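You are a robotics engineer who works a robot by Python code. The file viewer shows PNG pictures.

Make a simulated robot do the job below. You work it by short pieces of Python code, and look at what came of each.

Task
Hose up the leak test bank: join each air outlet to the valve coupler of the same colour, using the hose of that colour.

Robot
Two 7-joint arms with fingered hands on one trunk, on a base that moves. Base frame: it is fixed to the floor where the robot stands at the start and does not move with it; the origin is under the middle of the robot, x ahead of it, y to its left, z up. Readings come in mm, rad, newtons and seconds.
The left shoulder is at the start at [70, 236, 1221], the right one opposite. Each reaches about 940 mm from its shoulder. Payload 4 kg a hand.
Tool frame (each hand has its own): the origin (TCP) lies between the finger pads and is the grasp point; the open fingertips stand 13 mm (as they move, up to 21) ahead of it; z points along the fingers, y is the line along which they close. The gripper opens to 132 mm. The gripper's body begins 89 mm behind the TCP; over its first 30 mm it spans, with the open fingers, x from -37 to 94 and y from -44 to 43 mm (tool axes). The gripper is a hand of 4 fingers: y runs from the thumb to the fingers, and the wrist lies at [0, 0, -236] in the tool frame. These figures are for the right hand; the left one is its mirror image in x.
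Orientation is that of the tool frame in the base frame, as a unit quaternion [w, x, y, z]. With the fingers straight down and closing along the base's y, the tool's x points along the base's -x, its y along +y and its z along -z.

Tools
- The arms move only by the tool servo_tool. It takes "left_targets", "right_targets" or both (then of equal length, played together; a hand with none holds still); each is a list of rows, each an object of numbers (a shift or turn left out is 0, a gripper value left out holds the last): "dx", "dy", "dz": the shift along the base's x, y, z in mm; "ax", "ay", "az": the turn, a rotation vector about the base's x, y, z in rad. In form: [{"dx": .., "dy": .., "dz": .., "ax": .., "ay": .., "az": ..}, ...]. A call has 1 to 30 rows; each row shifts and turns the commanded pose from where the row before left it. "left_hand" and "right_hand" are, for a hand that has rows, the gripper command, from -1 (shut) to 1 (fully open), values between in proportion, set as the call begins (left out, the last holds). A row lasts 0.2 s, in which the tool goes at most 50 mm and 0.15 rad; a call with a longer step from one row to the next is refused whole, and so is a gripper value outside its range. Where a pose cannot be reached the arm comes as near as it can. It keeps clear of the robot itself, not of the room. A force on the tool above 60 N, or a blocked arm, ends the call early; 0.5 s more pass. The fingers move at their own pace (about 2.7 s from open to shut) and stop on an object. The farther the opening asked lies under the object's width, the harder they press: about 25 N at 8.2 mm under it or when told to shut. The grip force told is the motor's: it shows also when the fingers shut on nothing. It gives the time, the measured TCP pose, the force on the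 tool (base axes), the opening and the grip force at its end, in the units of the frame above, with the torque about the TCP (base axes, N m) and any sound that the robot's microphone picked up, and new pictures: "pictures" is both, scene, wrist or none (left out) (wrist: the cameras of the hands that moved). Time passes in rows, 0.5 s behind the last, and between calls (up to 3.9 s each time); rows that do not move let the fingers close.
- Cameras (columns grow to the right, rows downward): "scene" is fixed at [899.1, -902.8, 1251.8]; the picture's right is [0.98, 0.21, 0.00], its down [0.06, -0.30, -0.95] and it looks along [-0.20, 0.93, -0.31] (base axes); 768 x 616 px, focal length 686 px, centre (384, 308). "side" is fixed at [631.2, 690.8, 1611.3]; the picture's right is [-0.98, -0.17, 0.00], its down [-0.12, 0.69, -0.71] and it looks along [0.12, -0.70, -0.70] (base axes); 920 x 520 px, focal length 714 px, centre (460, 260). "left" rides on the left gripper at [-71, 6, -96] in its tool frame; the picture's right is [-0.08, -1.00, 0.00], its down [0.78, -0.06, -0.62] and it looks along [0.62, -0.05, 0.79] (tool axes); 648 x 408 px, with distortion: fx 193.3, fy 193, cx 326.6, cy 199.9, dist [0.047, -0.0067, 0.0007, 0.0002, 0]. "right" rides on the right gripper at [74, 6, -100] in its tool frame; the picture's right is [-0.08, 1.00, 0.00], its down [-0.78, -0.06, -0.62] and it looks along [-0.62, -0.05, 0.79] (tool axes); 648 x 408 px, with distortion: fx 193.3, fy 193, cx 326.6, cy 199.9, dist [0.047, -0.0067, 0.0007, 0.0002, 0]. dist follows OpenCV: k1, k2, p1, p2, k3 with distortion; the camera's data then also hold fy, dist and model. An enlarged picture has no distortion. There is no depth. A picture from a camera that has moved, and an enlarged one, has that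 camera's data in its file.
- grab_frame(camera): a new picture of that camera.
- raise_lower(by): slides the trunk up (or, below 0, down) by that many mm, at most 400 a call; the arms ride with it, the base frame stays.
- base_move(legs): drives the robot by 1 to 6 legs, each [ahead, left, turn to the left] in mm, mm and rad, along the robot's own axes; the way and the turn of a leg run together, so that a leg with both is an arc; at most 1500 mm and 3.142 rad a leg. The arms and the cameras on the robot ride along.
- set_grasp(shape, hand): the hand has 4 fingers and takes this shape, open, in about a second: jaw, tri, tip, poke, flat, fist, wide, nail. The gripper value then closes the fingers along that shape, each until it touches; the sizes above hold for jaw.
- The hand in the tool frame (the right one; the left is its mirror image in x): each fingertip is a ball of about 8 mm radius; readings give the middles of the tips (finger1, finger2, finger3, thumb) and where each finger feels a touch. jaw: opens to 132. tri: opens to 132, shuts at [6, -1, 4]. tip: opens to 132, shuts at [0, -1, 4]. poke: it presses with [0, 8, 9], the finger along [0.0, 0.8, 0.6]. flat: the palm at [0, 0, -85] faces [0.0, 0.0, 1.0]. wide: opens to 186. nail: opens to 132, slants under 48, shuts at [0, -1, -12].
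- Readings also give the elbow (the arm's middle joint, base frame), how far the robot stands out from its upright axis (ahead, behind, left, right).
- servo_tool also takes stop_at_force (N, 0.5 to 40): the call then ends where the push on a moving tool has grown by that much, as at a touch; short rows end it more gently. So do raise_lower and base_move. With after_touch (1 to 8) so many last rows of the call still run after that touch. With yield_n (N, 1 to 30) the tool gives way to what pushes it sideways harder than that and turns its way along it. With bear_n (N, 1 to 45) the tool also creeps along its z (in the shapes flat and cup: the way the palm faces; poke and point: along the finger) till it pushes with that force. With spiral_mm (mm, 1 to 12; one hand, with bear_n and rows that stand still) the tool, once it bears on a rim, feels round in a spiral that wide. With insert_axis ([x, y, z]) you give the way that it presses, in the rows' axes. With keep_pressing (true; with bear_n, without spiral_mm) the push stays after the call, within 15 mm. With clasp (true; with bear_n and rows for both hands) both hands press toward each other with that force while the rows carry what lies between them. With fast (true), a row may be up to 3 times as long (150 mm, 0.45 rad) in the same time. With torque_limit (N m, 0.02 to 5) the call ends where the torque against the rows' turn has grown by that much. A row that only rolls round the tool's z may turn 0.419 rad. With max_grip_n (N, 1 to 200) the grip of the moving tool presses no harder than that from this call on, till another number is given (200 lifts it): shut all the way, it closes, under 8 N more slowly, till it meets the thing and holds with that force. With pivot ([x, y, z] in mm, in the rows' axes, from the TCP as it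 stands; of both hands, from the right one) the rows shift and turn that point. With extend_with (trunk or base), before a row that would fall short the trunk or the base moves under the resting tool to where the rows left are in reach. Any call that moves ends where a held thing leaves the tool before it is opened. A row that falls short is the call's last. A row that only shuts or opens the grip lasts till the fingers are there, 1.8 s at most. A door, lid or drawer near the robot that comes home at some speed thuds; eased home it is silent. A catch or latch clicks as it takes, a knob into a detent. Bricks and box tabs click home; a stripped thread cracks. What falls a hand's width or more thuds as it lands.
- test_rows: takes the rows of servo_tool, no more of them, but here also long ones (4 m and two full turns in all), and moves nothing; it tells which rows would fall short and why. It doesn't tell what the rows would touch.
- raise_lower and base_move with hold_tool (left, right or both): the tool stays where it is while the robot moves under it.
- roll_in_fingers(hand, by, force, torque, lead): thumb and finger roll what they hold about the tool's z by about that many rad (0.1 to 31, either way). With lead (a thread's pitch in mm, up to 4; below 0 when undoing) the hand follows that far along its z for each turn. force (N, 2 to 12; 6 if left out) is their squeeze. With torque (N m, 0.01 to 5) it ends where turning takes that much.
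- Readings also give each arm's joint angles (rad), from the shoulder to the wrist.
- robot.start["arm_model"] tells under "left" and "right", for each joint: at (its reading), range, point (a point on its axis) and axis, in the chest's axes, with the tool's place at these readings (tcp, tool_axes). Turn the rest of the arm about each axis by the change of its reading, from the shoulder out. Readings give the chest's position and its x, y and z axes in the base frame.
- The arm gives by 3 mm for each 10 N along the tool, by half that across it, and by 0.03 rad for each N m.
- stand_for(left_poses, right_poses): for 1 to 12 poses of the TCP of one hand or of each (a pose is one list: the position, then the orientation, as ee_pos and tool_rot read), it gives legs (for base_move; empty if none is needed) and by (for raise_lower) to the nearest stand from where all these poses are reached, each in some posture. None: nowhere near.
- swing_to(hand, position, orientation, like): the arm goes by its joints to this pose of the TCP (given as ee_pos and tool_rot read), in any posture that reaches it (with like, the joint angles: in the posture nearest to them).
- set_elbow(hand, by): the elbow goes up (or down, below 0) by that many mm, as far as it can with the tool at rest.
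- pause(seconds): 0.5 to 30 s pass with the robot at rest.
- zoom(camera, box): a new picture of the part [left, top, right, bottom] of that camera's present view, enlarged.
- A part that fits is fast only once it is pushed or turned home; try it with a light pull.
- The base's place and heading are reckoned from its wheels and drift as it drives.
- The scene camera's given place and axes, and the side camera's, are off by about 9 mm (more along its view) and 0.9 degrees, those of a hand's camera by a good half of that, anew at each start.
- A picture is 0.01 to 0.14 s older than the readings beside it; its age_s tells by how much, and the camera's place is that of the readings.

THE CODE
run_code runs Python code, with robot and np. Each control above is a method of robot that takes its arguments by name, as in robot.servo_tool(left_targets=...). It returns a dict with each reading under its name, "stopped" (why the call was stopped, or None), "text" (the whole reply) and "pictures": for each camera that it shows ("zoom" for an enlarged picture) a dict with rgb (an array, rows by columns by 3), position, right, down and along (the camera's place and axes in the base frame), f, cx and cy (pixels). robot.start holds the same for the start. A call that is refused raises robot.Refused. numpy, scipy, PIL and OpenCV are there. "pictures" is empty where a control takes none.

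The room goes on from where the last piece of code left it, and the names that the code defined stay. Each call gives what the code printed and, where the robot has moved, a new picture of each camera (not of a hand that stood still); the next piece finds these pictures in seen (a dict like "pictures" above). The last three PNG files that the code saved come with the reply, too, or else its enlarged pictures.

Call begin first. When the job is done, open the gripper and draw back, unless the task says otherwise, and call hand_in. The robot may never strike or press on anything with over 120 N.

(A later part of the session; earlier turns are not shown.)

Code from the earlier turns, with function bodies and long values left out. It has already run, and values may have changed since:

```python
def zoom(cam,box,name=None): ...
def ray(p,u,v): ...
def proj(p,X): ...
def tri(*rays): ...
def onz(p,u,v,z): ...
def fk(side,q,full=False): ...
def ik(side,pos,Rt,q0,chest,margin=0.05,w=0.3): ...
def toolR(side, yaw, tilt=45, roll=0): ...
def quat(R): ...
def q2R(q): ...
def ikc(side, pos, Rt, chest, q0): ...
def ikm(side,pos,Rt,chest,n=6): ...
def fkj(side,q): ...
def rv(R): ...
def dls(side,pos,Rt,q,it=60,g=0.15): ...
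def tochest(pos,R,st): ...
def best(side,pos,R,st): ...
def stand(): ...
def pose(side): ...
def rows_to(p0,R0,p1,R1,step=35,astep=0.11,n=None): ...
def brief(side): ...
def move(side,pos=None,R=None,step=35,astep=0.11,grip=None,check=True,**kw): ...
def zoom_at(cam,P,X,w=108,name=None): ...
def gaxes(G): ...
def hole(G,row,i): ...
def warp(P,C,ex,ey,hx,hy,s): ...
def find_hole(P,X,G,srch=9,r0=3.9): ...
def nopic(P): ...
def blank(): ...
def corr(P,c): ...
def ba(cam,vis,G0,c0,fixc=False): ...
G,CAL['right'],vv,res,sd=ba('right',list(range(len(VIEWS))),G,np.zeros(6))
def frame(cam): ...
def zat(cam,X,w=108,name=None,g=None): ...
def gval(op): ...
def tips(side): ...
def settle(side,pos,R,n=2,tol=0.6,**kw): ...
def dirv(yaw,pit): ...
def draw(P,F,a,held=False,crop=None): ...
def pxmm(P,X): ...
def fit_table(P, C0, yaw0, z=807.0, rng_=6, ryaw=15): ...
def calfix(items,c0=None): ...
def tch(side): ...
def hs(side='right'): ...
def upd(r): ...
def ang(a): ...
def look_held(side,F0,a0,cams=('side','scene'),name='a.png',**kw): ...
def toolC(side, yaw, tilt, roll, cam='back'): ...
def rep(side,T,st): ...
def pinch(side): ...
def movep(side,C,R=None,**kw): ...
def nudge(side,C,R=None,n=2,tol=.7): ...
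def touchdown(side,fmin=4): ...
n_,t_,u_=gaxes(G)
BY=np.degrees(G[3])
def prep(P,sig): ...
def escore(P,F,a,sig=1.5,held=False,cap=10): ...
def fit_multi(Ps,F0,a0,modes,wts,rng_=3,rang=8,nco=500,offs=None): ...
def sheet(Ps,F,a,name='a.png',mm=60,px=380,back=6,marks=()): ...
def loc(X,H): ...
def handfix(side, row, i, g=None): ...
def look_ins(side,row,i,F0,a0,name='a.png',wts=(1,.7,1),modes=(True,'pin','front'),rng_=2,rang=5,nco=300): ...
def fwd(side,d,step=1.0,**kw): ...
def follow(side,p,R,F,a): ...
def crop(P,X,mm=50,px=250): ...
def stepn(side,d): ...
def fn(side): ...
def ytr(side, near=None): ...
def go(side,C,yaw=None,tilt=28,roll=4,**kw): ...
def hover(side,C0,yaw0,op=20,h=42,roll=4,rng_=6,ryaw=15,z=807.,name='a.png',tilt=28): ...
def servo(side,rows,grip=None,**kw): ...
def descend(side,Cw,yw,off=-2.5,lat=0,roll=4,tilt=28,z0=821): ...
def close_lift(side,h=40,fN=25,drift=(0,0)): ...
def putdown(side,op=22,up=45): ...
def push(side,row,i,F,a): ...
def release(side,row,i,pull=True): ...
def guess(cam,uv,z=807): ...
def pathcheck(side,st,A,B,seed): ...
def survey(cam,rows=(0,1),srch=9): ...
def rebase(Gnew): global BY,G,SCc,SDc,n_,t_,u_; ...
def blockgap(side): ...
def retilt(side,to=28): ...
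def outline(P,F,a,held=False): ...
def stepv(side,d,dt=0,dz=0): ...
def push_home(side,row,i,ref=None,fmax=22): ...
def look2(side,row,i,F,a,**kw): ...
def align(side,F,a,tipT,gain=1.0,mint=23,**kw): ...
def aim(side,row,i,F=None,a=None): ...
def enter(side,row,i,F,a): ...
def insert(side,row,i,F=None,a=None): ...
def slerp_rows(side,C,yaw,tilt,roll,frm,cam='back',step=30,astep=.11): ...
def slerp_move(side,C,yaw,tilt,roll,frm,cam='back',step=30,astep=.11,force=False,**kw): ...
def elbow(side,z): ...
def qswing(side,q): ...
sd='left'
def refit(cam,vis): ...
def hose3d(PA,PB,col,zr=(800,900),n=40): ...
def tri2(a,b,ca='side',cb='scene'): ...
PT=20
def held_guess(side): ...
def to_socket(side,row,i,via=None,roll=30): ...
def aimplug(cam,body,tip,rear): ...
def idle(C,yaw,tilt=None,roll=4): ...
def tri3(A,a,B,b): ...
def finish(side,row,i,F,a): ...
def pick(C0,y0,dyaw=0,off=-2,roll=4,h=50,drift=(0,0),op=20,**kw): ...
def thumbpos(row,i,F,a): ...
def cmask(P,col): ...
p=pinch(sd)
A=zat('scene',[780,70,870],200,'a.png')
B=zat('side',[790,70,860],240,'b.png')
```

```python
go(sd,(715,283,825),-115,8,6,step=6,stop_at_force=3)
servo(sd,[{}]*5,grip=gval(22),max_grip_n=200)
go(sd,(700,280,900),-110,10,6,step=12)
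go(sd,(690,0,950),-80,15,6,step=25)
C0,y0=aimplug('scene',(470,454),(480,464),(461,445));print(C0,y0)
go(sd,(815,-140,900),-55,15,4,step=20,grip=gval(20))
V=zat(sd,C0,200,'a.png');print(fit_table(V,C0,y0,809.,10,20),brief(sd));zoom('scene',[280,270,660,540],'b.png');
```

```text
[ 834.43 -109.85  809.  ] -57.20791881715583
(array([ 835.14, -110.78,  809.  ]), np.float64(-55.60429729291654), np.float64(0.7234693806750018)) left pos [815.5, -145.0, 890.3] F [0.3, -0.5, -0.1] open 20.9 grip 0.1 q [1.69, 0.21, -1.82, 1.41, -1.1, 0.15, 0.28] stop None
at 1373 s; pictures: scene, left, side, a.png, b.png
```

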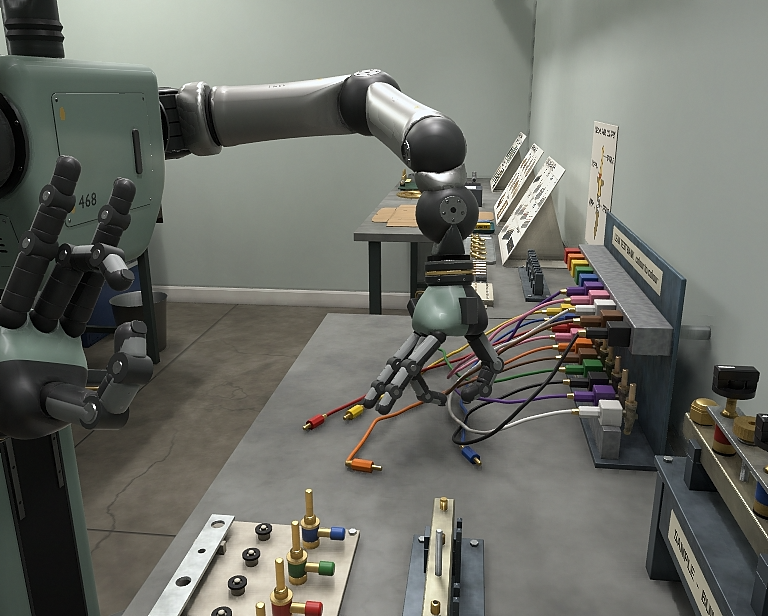

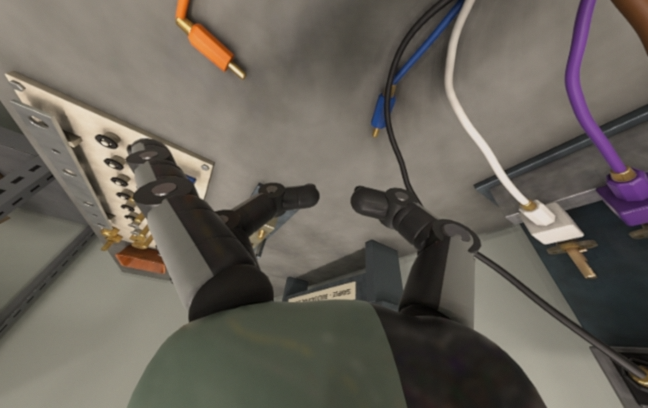

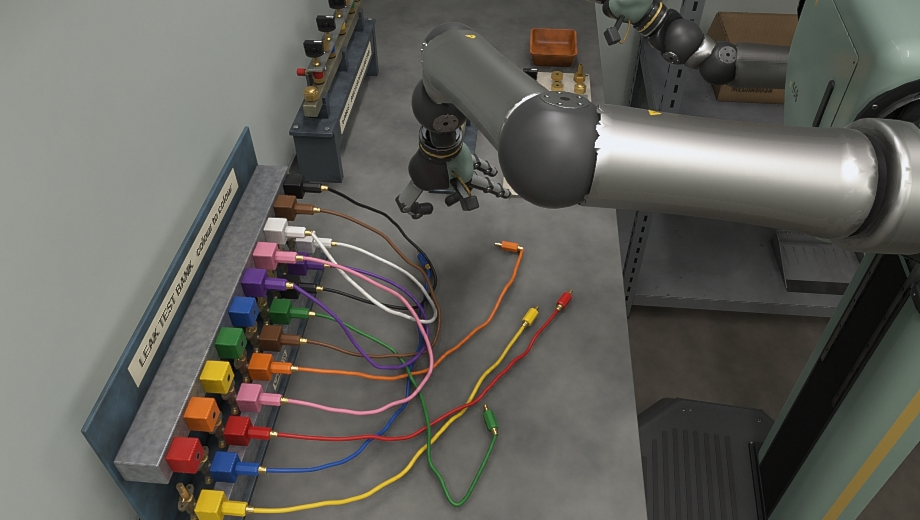

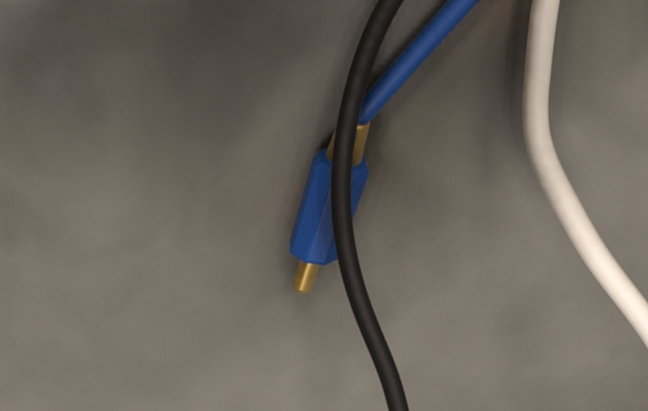

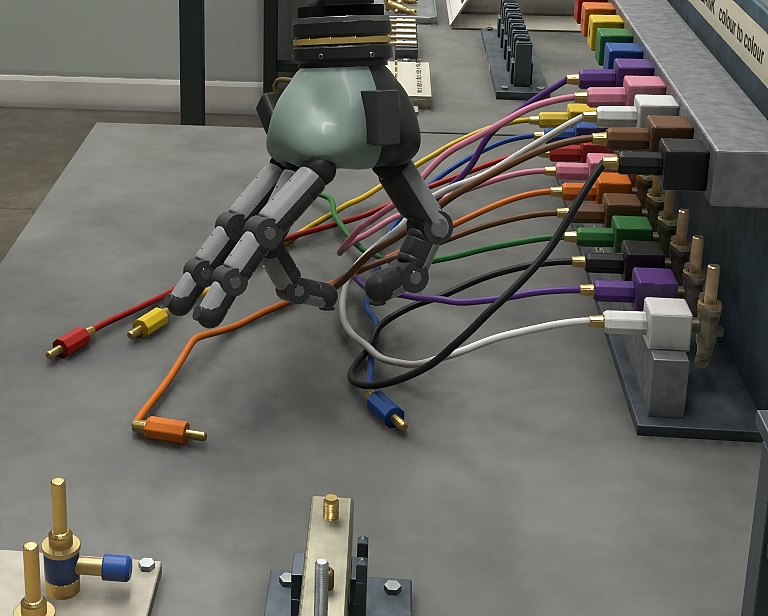

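```python
Cw,yw,sc=fit_table(V,C0,y0,809.,10,20);a=dirv(np.radians(yw),0)
P0=Cw+75*a
go(sd,(P0[0],P0[1],890),yw,PT,4,step=15,grip=gval(22))
go(sd,(P0[0],P0[1],818),yw,PT,4,step=8,stop_at_force=5)
P1=Cw+38*a;go(sd,(P1[0],P1[1],817),yw,PT,4,step=6,stop_at_force=4)
V=zat(sd,Cw,190,'a.png');print(fit_table(V,Cw,yw,809.,4,10),Cw,yw,hs(sd));zat('scene',Cw+[10,0,20],160,'b.png');
```

```text
(array([ 834.09, -109.86,  809.  ]), np.float64(-55.8233833552738), np.float64(0.7735268160296259)) [ 835.14 -110.78  809.  ] -55.60429729291654 pos [857.3, -146.0, 807.0] F [0.0, -0.5, 0.5] open 21.3 grip 0.0 tips [[-22.8, 102.7, -12.4], [0.2, 19.0, -11.2], [22.7, 101.9, -11.7], [-0.3, -21.3, -12.8]] touch None stop None
at 1380 s; pictures: scene, left, side, a.png, b.png
```

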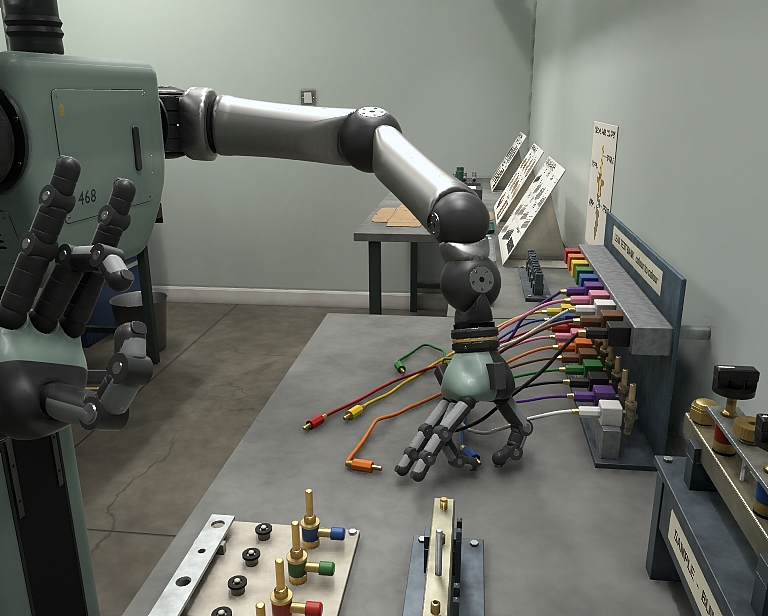

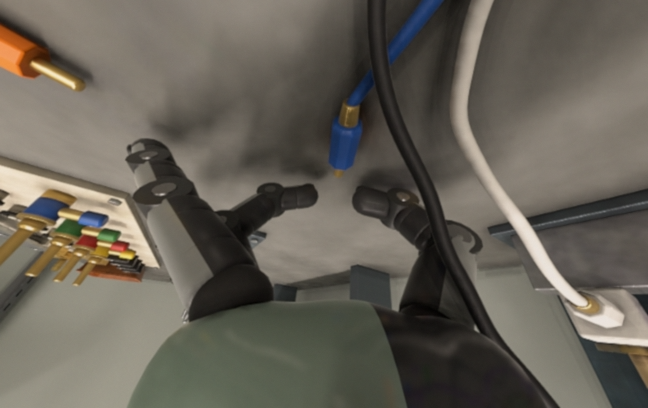

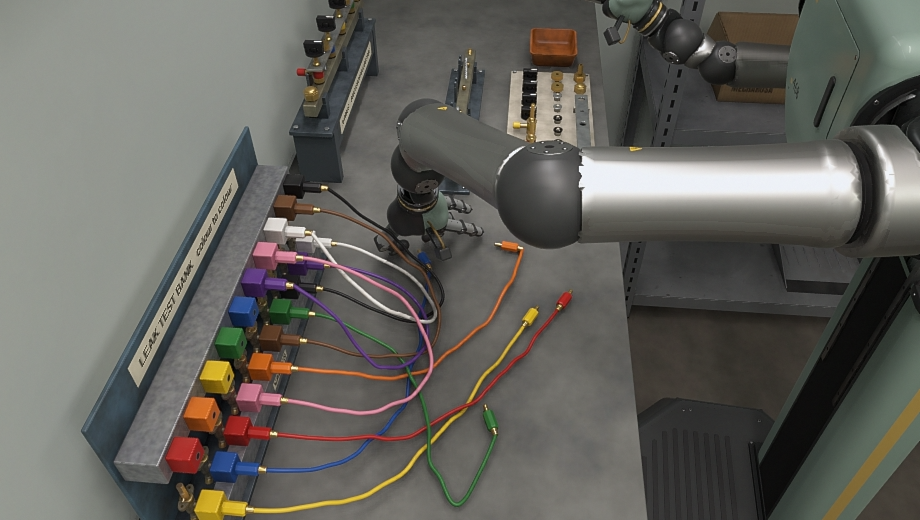

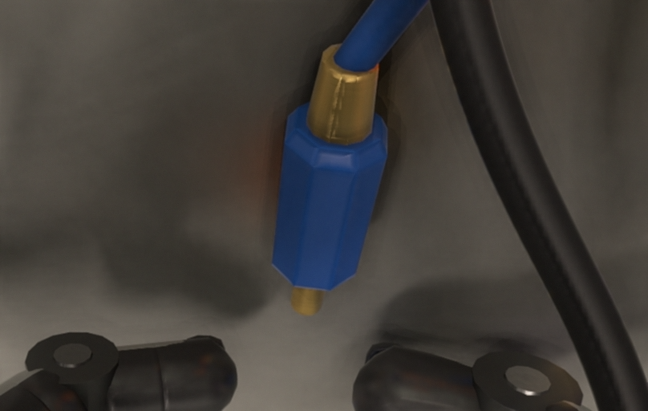

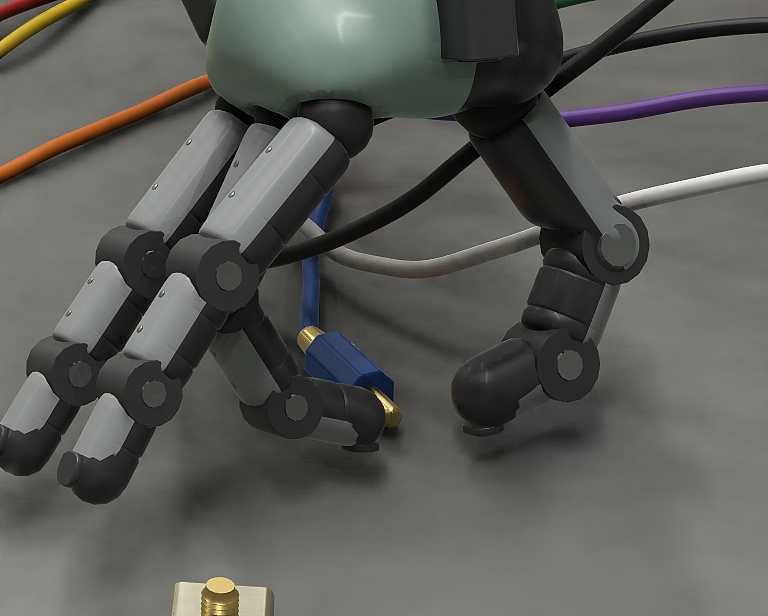

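```python
Cw,yw,sc=fit_table(V,Cw,yw,809.,4,10);a=dirv(np.radians(yw),0)
P1=Cw-1.5*a;go(sd,(P1[0],P1[1],817),yw,PT,4,step=5,stop_at_force=4)
nudge(sd,[P1[0],P1[1],816],toolC(sd,yw,PT,4),n=1)
t=touchdown(sd);V=zat(sd,Cw,190,'a.png');C2,y2,sc=fit_table(V,Cw,yw,809.,4,10);e=pinch(sd)-C2;print(C2,y2,sc,e@a,e@np.array([-a[1],a[0],0]))
assert max(t[1][2],t[3][2])<814.5 and abs(e@a+1)<3
close_lift(sd,30,drift=(-14,0));zat(sd,pinch(sd),190,'b.png');
```

```text
down: finger [ 816.6  -121.12  811.77] thumb [848.06 -98.85 811.05] idle z [810.3  825.15] F [0.78, 0.3, 5.91] [None, None, None, [-5.7, -22.1, -3.6]]
[ 834.52 -110.77  809.  ] -55.506766508256895 0.8345602242429548 -1.921693449516351 -0.33369485950808336
closed 10.0 lifted pos [818.8, -112.0, 826.9] F [-0.6, -0.3, -0.8] open 8.1 grip 11.1 tips [[-22.6, 82.7, 1.1], [0.6, 11.1, -11.9], [23.2, 78.6, 2.5], [0.0, -14.1, -13.2]] touch [None, [-0.5, 5.2, -10.7], None, [-0.1, -7.7, -11.9]] stop None
at 1392 s; pictures: scene, left, side, a.png, b.png
```

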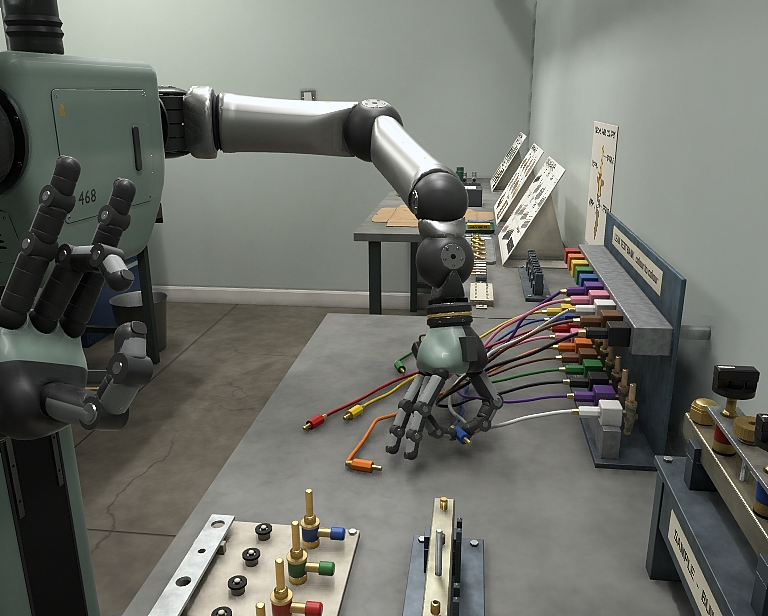

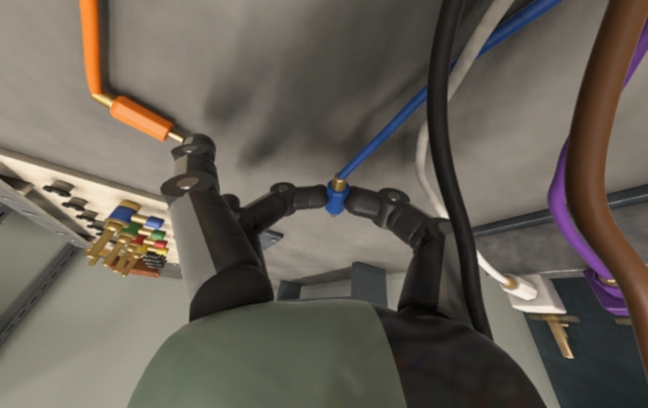

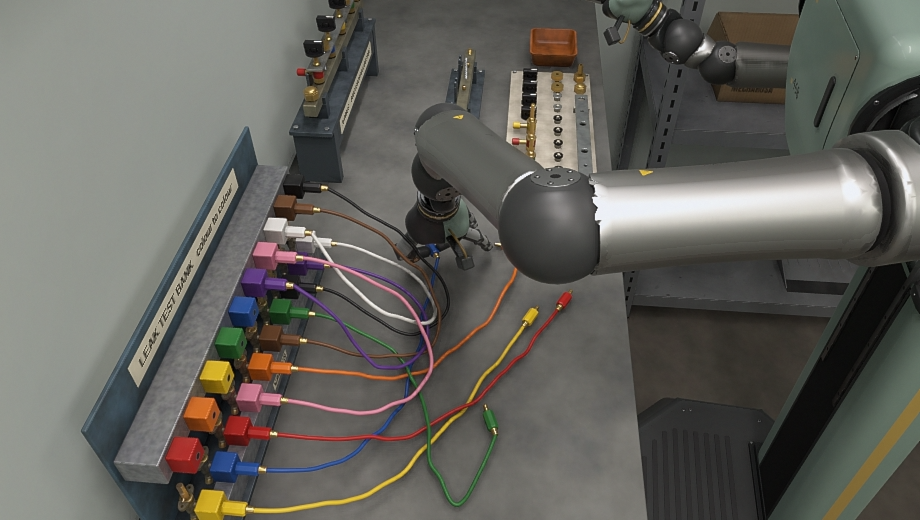

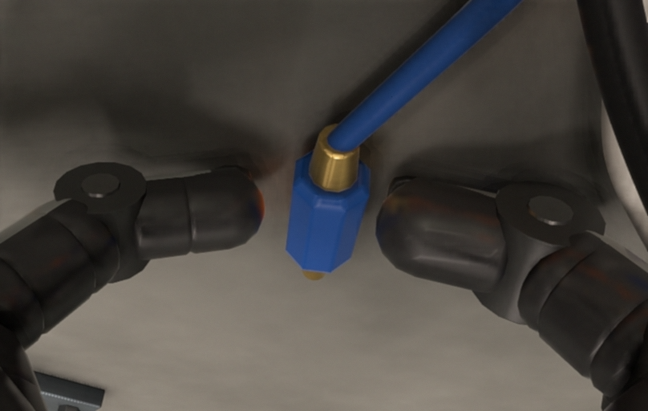

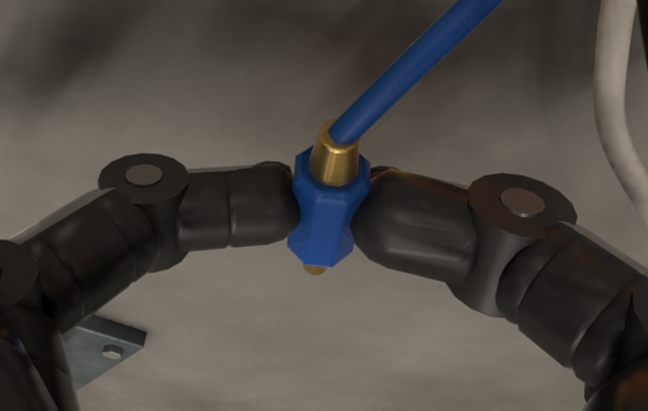

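```python
go(sd,(745,-82,850),-60,PT,10,step=8,stop_at_force=3)
go(sd,(675,-28,865),-65,PT,12,step=8,stop_at_force=3);print(hs(sd))
go(sd,(620,60,885),-65,PT,14,step=8,stop_at_force=3);print(hs(sd),brief(sd))
zoom('scene',[280,270,660,540],'a.png');zat(sd,pinch(sd),190,'b.png');
```

```text
pos [673.6, -32.8, 854.1] F [1.0, 1.0, 0.5] open 8.1 grip 11.4 tips [[-23.7, 78.8, 4.9], [0.6, 11.1, -11.9], [23.0, 77.9, 4.1], [0.0, -14.1, -13.2]] touch [None, [-0.1, 5.8, -11.3], None, [0.5, -7.7, -11.7]] stop None
pos [617.1, 52.4, 874.4] F [0.5, 0.1, -0.6] open 8.1 grip 11.1 tips [[-23.7, 78.8, 4.9], [0.6, 11.1, -11.9], [23.0, 77.9, 4.1], [0.0, -14.1, -13.2]] touch [None, [-0.2, 6.1, -11.8], None, [0.0, -7.9, -11.5]] stop None left pos [617.1, 52.4, 874.4] F [0.5, 0.1, -0.6] open 8.1 grip 11.1 q [1.63, 1.06, -1.83, 2.22, -1.03, 0.12, 0.06] stop None
at 1405 s; pictures: scene, left, side, a.png, b.png
```

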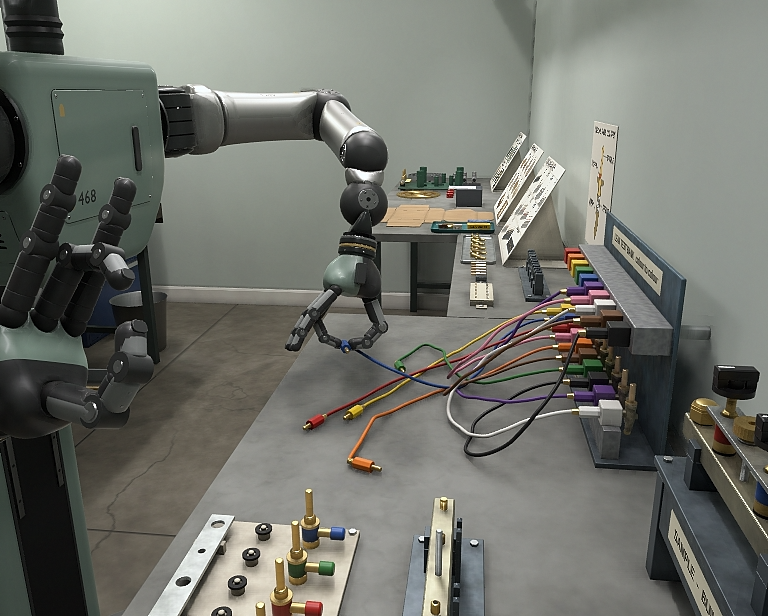

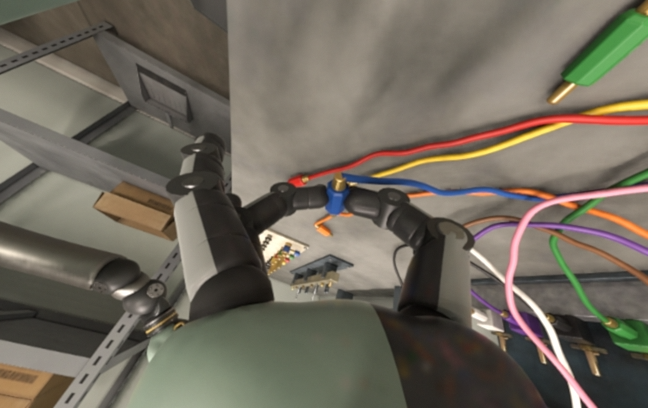

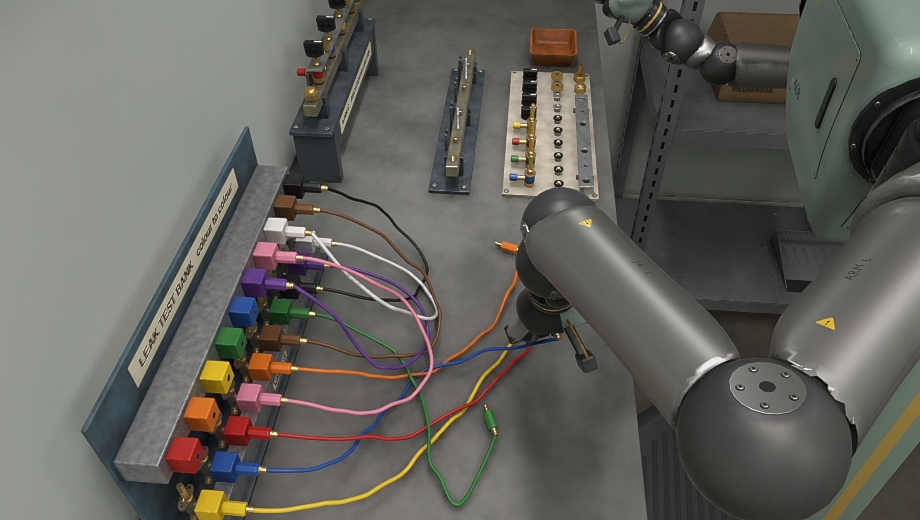

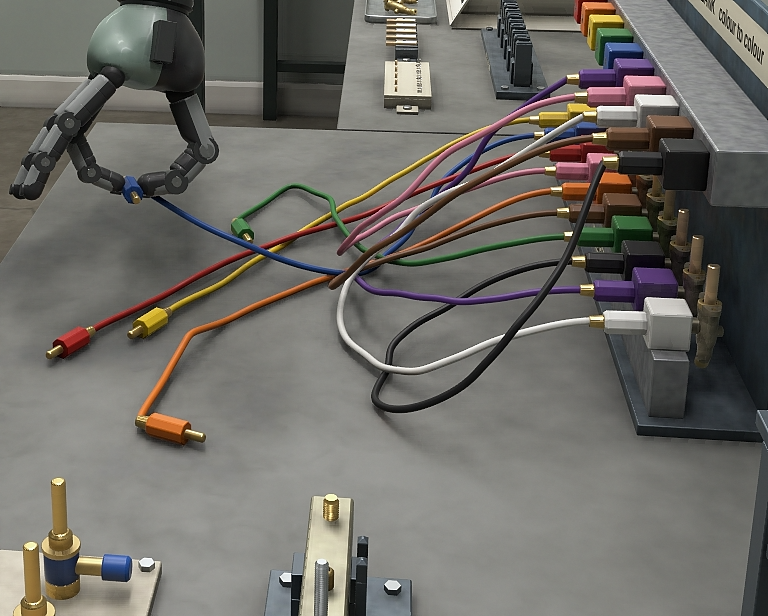

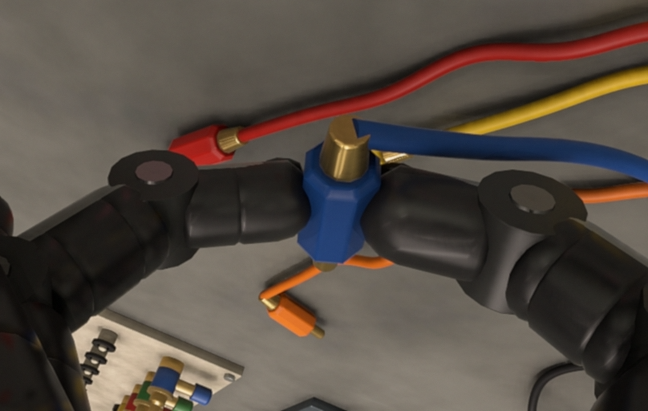

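```python
go(sd,(680,140,1000),-50,PT,20,step=8,stop_at_force=3);print(hs(sd))
go(sd,(780,180,1030),-5,PT,30,step=8,astep=.06,stop_at_force=3);print(hs(sd),brief(sd))
zoom('scene',[280,230,660,530],'a.png');zat(sd,pinch(sd),190,'b.png');
```

```text
pos [681.5, 136.0, 988.8] F [-0.4, -0.8, -0.1] open 8.0 grip 11.2 tips [[-23.7, 78.8, 4.9], [0.6, 11.1, -11.9], [23.0, 77.9, 4.1], [0.0, -14.1, -13.2]] touch [None, [0.1, 5.6, -10.5], None, [0.5, -8.5, -11.5]] stop None
pos [783.3, 173.1, 1021.8] F [0.4, -0.7, -0.5] open 7.0 grip 11.4 tips [[-23.1, 75.3, 4.0], [0.6, 10.6, -10.4], [23.2, 74.6, 5.5], [0.0, -14.1, -13.2]] touch [None, [-0.4, 5.9, -9.3], None, [0.2, -8.1, -9.9]] stop None left pos [783.3, 173.1, 1021.8] F [0.4, -0.7, -0.5] open 7.0 grip 11.4 q [1.79, 1.26, -1.64, 1.89, -1.08, 0.32, 0.77] stop None
at 1417 s; pictures: scene, left, side, a.png, b.png
```

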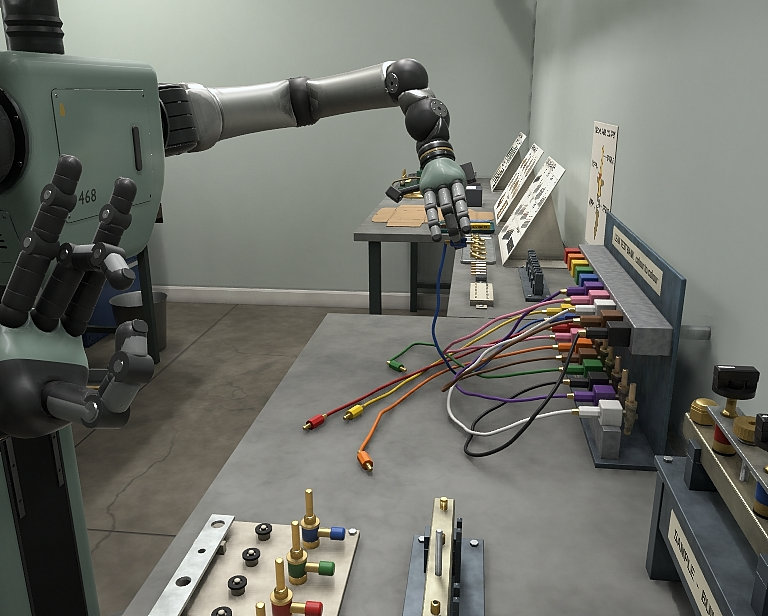

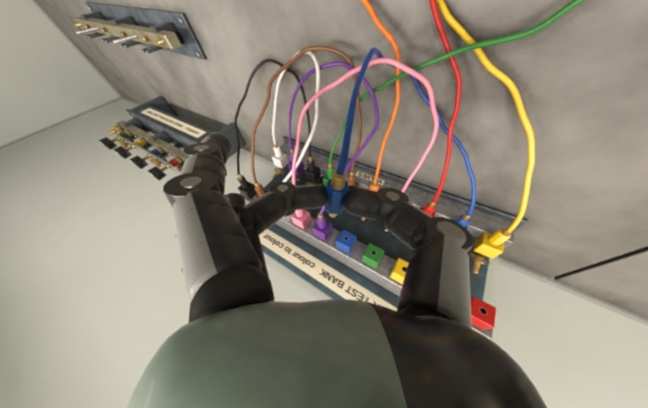

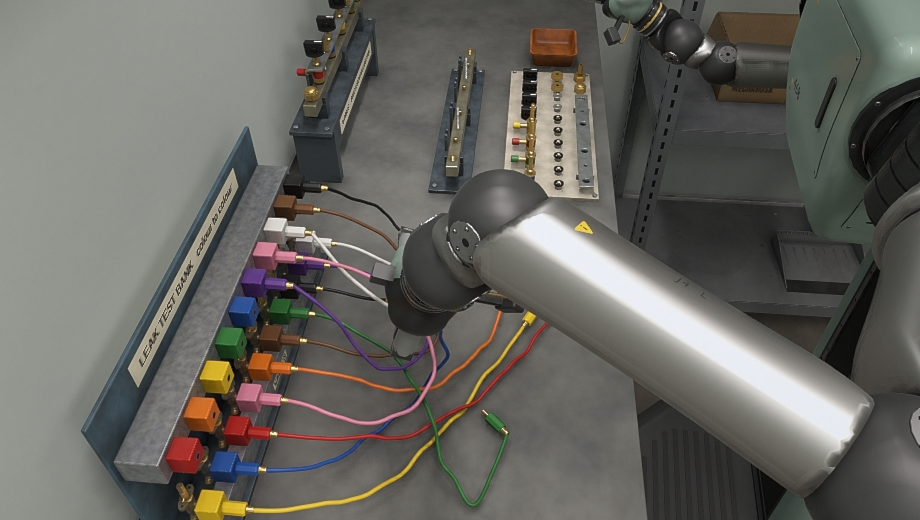

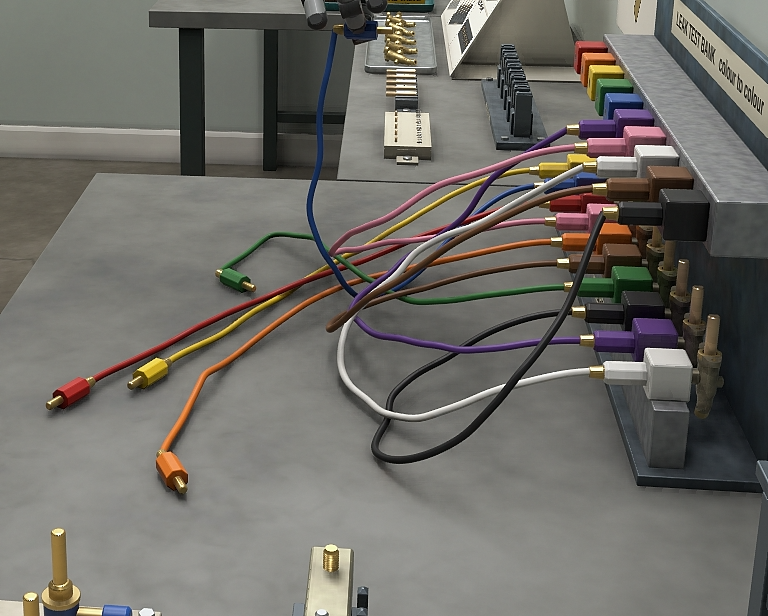

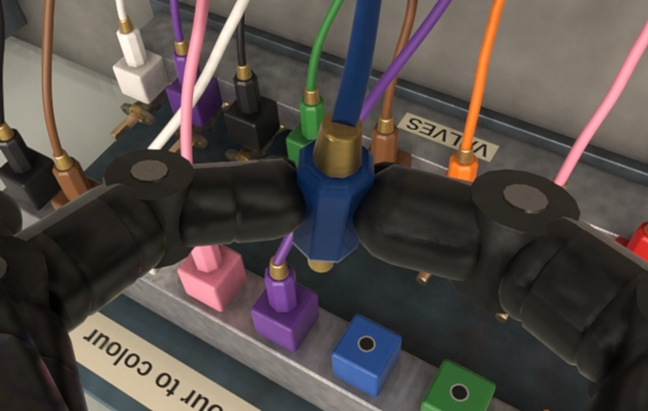

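```python
H=hole(G,1,4)
go(sd,H-110*n_+[0,0,20],BY,PT,32,step=10,stop_at_force=3)
to_socket(sd,1,4,roll=32)
F,a=aim(sd,1,4);print(thumbpos(1,4,F,a))
```

```text
pos [936.2, 163.3, 964.5] F [-1.1, 0.3, -0.6] open 7.4 grip 11.0 tips [[-23.0, 77.1, 4.2], [0.6, 10.6, -10.4], [22.6, 77.4, 3.7], [0.1, -14.9, -11.7]] touch [None, [-0.2, 5.9, -10.0], None, [0.3, -8.2, -11.3]] stop None
  tip [-13.46   0.67   0.6 ] ang [1.5 1.1] sc [0.79, 0.1, 0.87] hf [ 0.14  0.3  -0.15] 3 tilt 20.5 op 7.4
  tip [-5.3   0.69  0.51] ang [0.3 0.1] sc [0.79, 0.14, 0.85] hf [-0.62 -0.63  0.42] 2 tilt 19.5 op 7.4
  tip [-2.91 -0.28 -0.23] ang [ 0. -0.] sc [0.82, 0.15, 0.82] hf [-0.4  -0.7   1.37] 2 tilt 19.2 op 7.4
[array([-16.92,   0.28,   1.76]), array([-17.01,  11.51,  -4.25]), array([-17.77,  37.2 , -16.06]), array([-23.07,  66.69, -14.58]), array([  8.17, -72.45,  39.77])]
at 1426 s; pictures: scene, left, side, a.png
```

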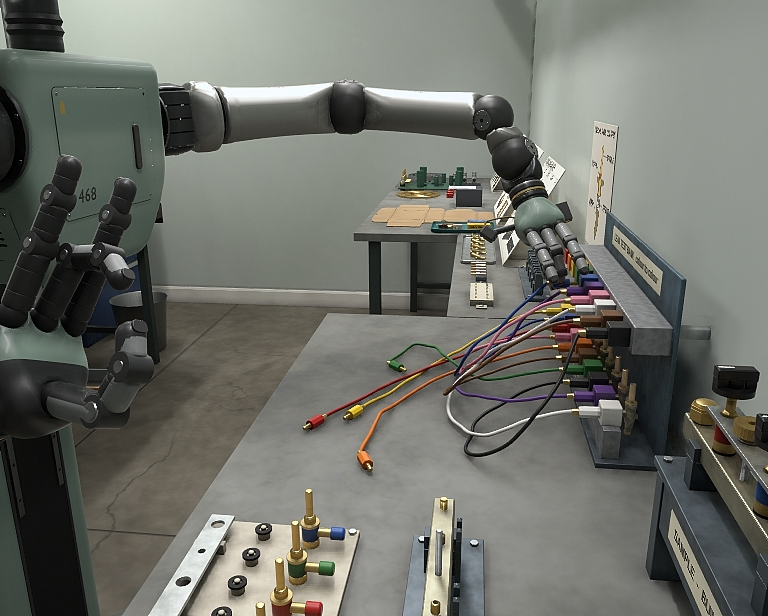

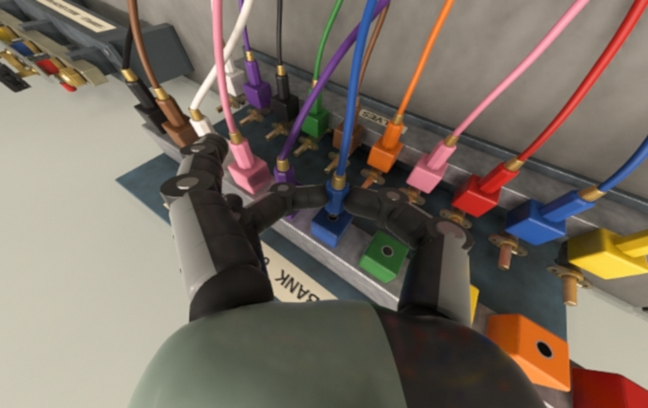

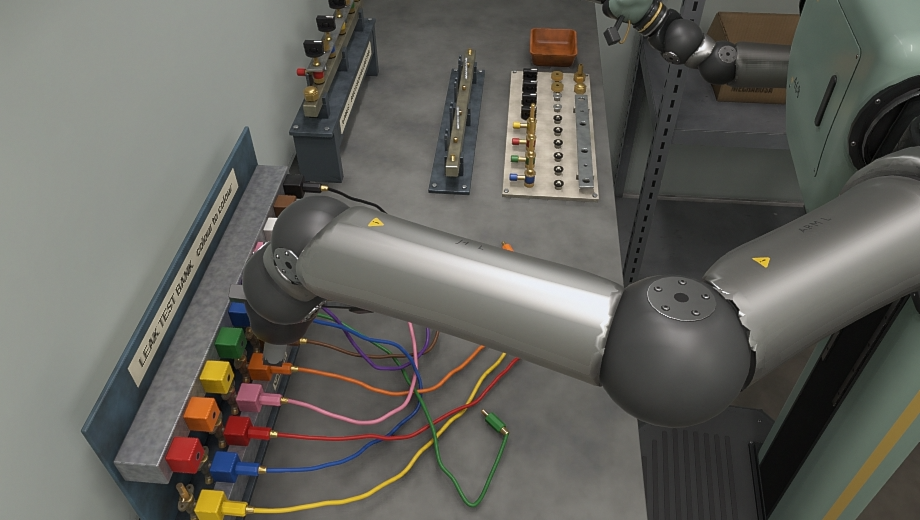

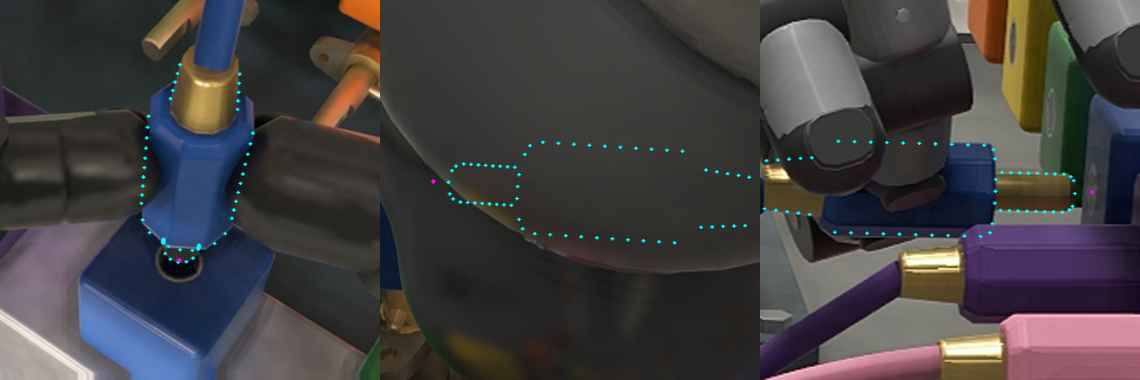

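```python
finish(sd,1,4,F,a)
go(sd,(750,200,1010),-10,PT,15,step=25)
C0,y0=aimplug('scene',(397,366),(407,371),(388,362));print(C0,y0)
go(sd,(C0[0],C0[1],900),y0,PT,4,step=20,grip=gval(20))
V=zat(sd,C0,220,'b.png');print(fit_table(V,C0,y0,809.,12,30),brief(sd))
```

```text
entered [4.57 0.4  0.27] [-0.1, -0.4, -0.1] cock 0.1
  >> heard: snap
push [(-24.8, 0.3, 0.3, -5.0), (-21.3, 0.8, -1.3, -5.1), (-20.2, 0.7, -0.4, -9.3), (-19.9, 1.0, 0.8, -11.1), (-18.5, -0.2, -0.9, -14.1), (-15.9, 0.9, -1.1, -11.3), (-15.2, 1.2, 0.1, -12.0), (-15.0, 1.3, 0.2, -15.4)] snap True lateral [-15.62, 1.42, 0.44] 7.1 [-4.9, -4.5]
pull [(-15.0, -8.8), (-15.4, 1.8), (-15.7, 4.4)]
[682.46 170.64 809.  ] -40.31007405315838
(array([679.83, 170.24, 809.  ]), np.float64(-38.75152415533279), np.float64(0.7370952636092262)) left pos [684.4, 166.1, 889.0] F [-0.1, -0.6, -0.5] open 19.4 grip 0.2 q [1.72, 1.28, -1.85, 2.19, -1.07, -0.06, 0.2] stop None
at 1447 s; pictures: scene, left, side, a.png, b.png
```

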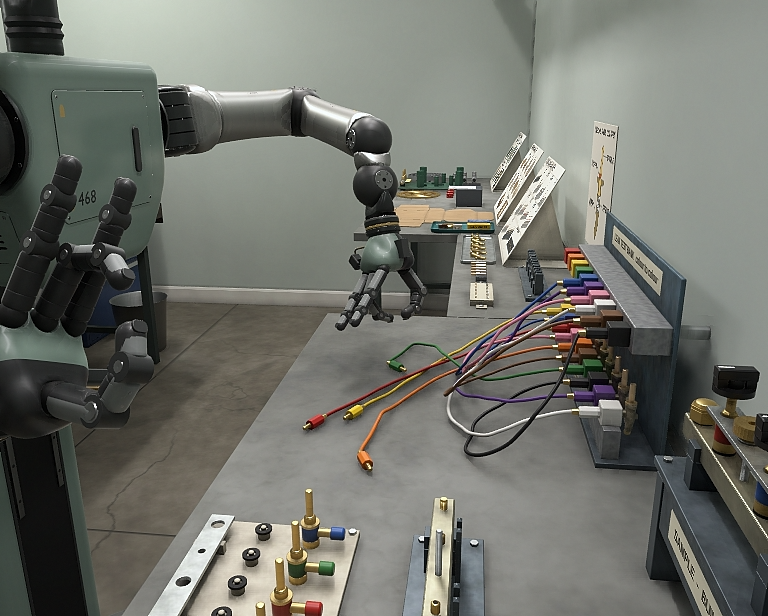

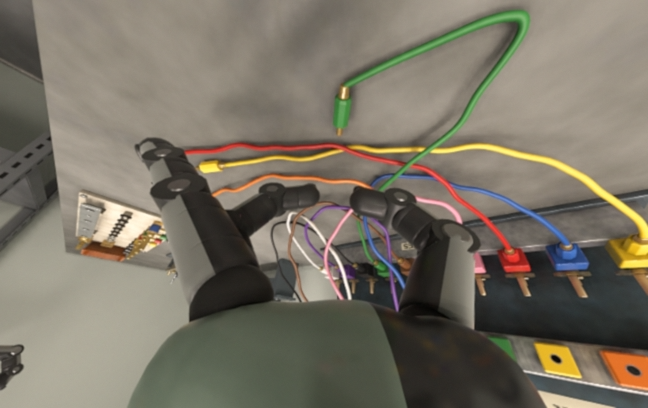

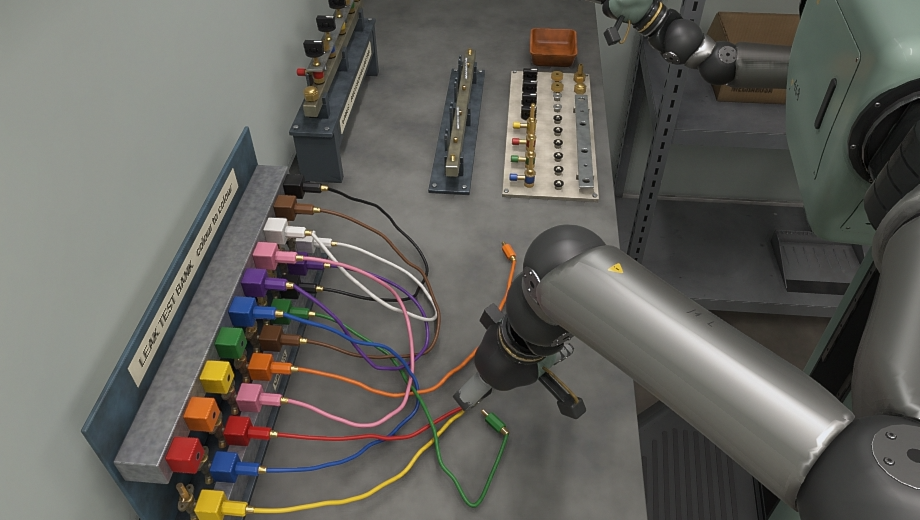

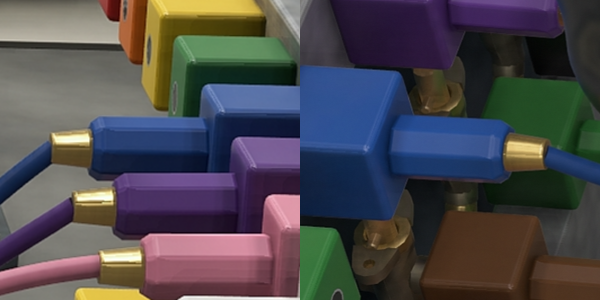

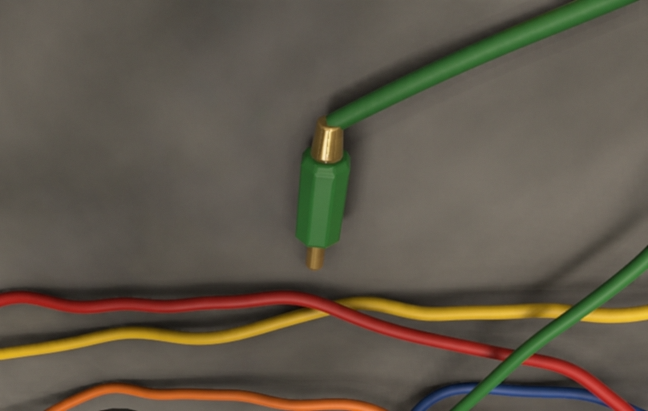

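```python
Cw,yw=pick((680,170),-39)
go(sd,(720,220,960),-15,PT,22,step=12,astep=.07,stop_at_force=3)
H=hole(G,1,3);go(sd,H-125*n_+[0,0,25],BY,PT,32,step=10,stop_at_force=3);print(hs(sd),brief(sd))
to_socket(sd,1,3,roll=32)
F,a=aim(sd,1,3);print(thumbpos(1,3,F,a))
```

```text
plug [678.99 170.78 809.  ] -38.7 0.73 left pos [678.9, 167.7, 840.3] F [0.3, -0.6, 0.1] open 19.4 grip 0.1 q [1.6, 1.27, -1.89, 2.16, -0.96, -0.14, 0.15] stop None
down: finger [666.69 155.79 811.13] thumb [689.93 185.67 810.97] idle z [809.05 824.78] F [-0.78, 0.74, 6.64] [None, None, None, [-5.4, -21.0, -4.4]]
  along -0.8 lat 0.0
closed 9.9 lifted pos [681.3, 167.5, 845.3] F [-0.3, 0.0, 0.3] open 8.6 grip 11.3 tips [[-23.7, 84.3, 0.4], [0.4, 11.9, -10.9], [22.8, 78.8, 3.1], [-0.1, -14.8, -13.1]] touch [None, [0.0, 5.9, -11.0], None, [0.1, -7.6, -11.4]] stop None
pos [849.7, 203.3, 987.5] F [-0.1, -0.9, -0.5] open 8.1 grip 11.2 tips [[-22.4, 78.8, 3.6], [0.9, 10.3, -10.3], [22.2, 78.3, 4.1], [-0.1, -14.8, -13.1]] touch [None, [0.4, 5.7, -11.3], None, [0.0, -8.4, -11.8]] stop None left pos [849.7, 203.3, 987.5] F [-0.1, -0.9, -0.5] open 8.1 grip 11.2 q [1.71, 1.17, -1.68, 1.68, -0.97, 0.26, 0.79] stop None
pos [931.3, 212.9, 964.9] F [-0.2, -0.2, -1.3] open 7.2 grip 11.5 tips [[-22.4, 78.8, 3.6], [0.9, 10.3, -10.3], [22.2, 78.3, 4.1], [-0.1, -14.8, -13.1]] touch [None, [-0.3, 6.2, -10.7], None, [-0.7, -8.1, -11.5]] stop None
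  tip [-16.57   1.9    0.46] ang [ 2.  -0.8] sc [0.73, 0.06, 0.84] hf [-1.09 -0.06 -0.49] 3 tilt 20.3 op 7.2
  tip [-4.89 -0.25 -0.03] ang [ 0.3 -0.7] sc [0.75, 0.02, 0.74] hf [ 0.08 -0.64  0.76] 3 tilt 20.4 op 7.2
[array([-14.09,   0.03,   2.45]), array([-14.08,  11.31,  -3.46]), array([-14.64,  37.1 , -15.07]), array([-19.97,  66.57, -13.42]), array([ 10.36, -73.02,  40.27])]
at 1476 s; pictures: scene, left, side, a.png
```

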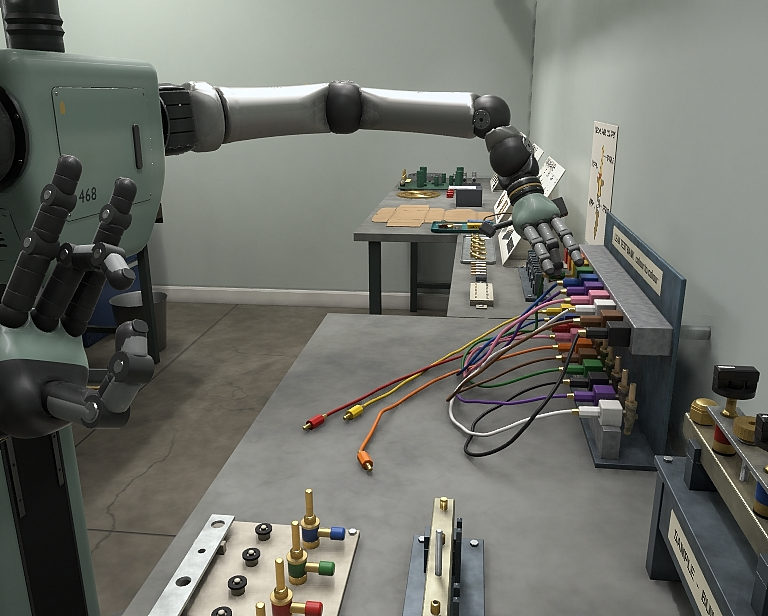

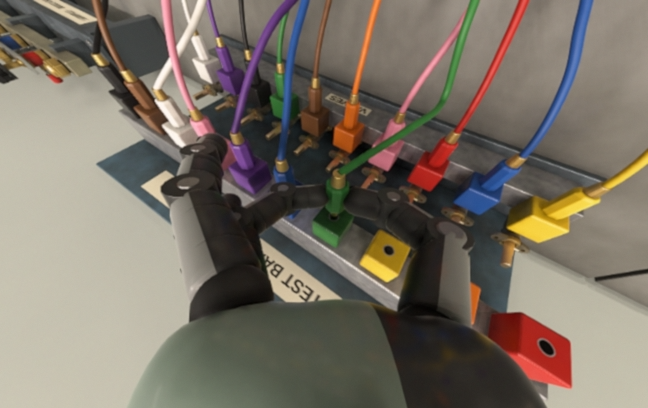

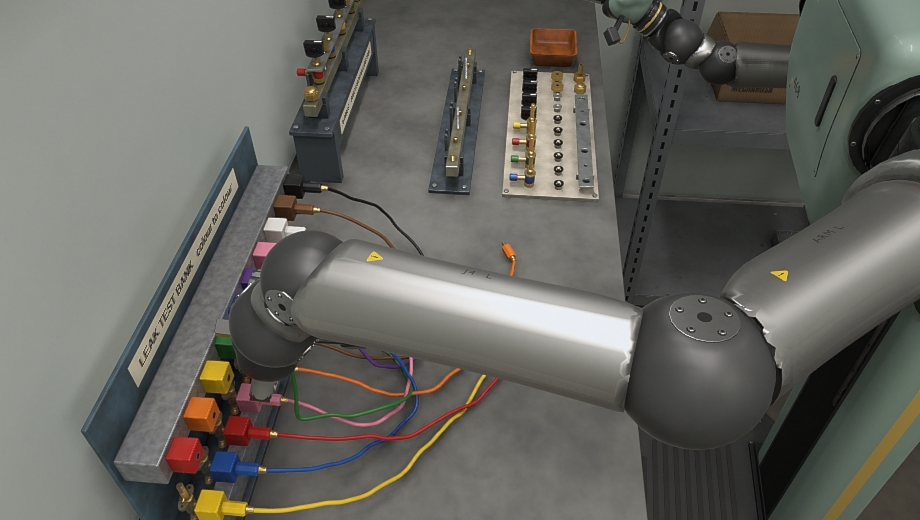

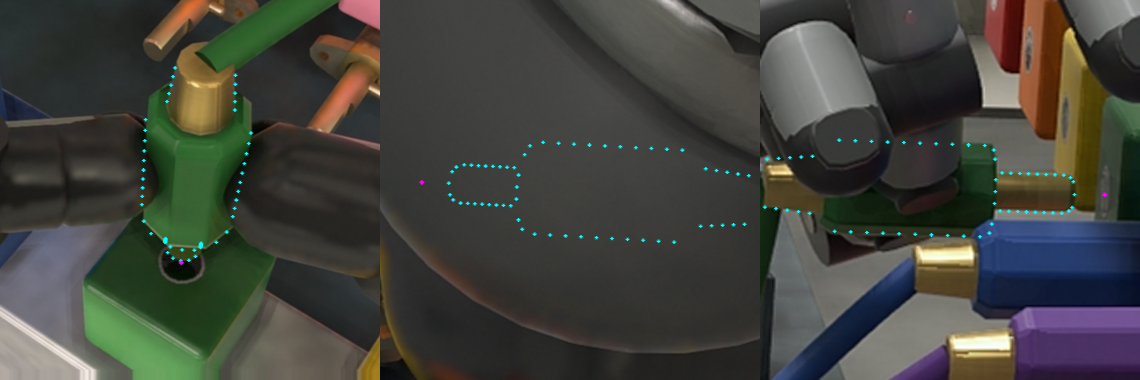

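```python
finish(sd,1,3,F,a)
go(sd,(740,100,1020),-40,PT,15,step=25)
go(sd,(635,-55,890),-112,12,4,step=20,grip=gval(18))
V=zat(sd,[635,-45,809],240,'b.png');PL={}
for nm,b,t,r_ in [('red',(314,422),(303,429),(324,416)),('yellow',(353,412),(343,419),(364,406))]:
    C0,y0=aimplug('scene',b,t,r_);PL[nm]=fit_table(V,C0,y0,809.,8);print(nm,C0.round(),round(y0),PL[nm])
print(brief(sd))
```

```text
entered [ 5.95  1.55 -0.01] [-0.9, 1.2, -0.9] cock 0.8
  >> heard: snap
push [(-21.6, 0.2, -0.5, -3.9), (-20.2, 0.4, -0.9, -5.3), (-18.6, -0.3, 0.1, -9.1), (-18.1, -0.2, 0.1, -10.5), (-16.3, 0.4, -0.4, -12.2), (-12.5, -0.2, -0.6, -10.1), (-12.3, -0.1, -0.6, -12.9), (-12.2, -0.0, -0.6, -15.9)] snap True lateral [-16.0, 0.34, -1.27] 7.4 [-5.7, -5.1]
pull [(-12.2, -8.0), (-12.5, 0.6), (-12.8, 3.6)]
red [607. -63. 809.] -111 (array([608.16, -61.41, 809.  ]), np.float64(-112.5875961924503), np.float64(0.8237547941807467))
yellow [654. -20. 809.] -112 (array([655.35, -19.69, 809.  ]), np.float64(-111.6711442191091), np.float64(0.8383301620809148))
left pos [630.7, -56.6, 878.3] F [0.3, 0.5, -0.2] open 17.1 grip 0.1 q [1.73, 0.48, -1.87, 2.02, -1.14, 0.17, -0.41] stop None
at 1499 s; pictures: scene, left, side, a.png, b.png
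```

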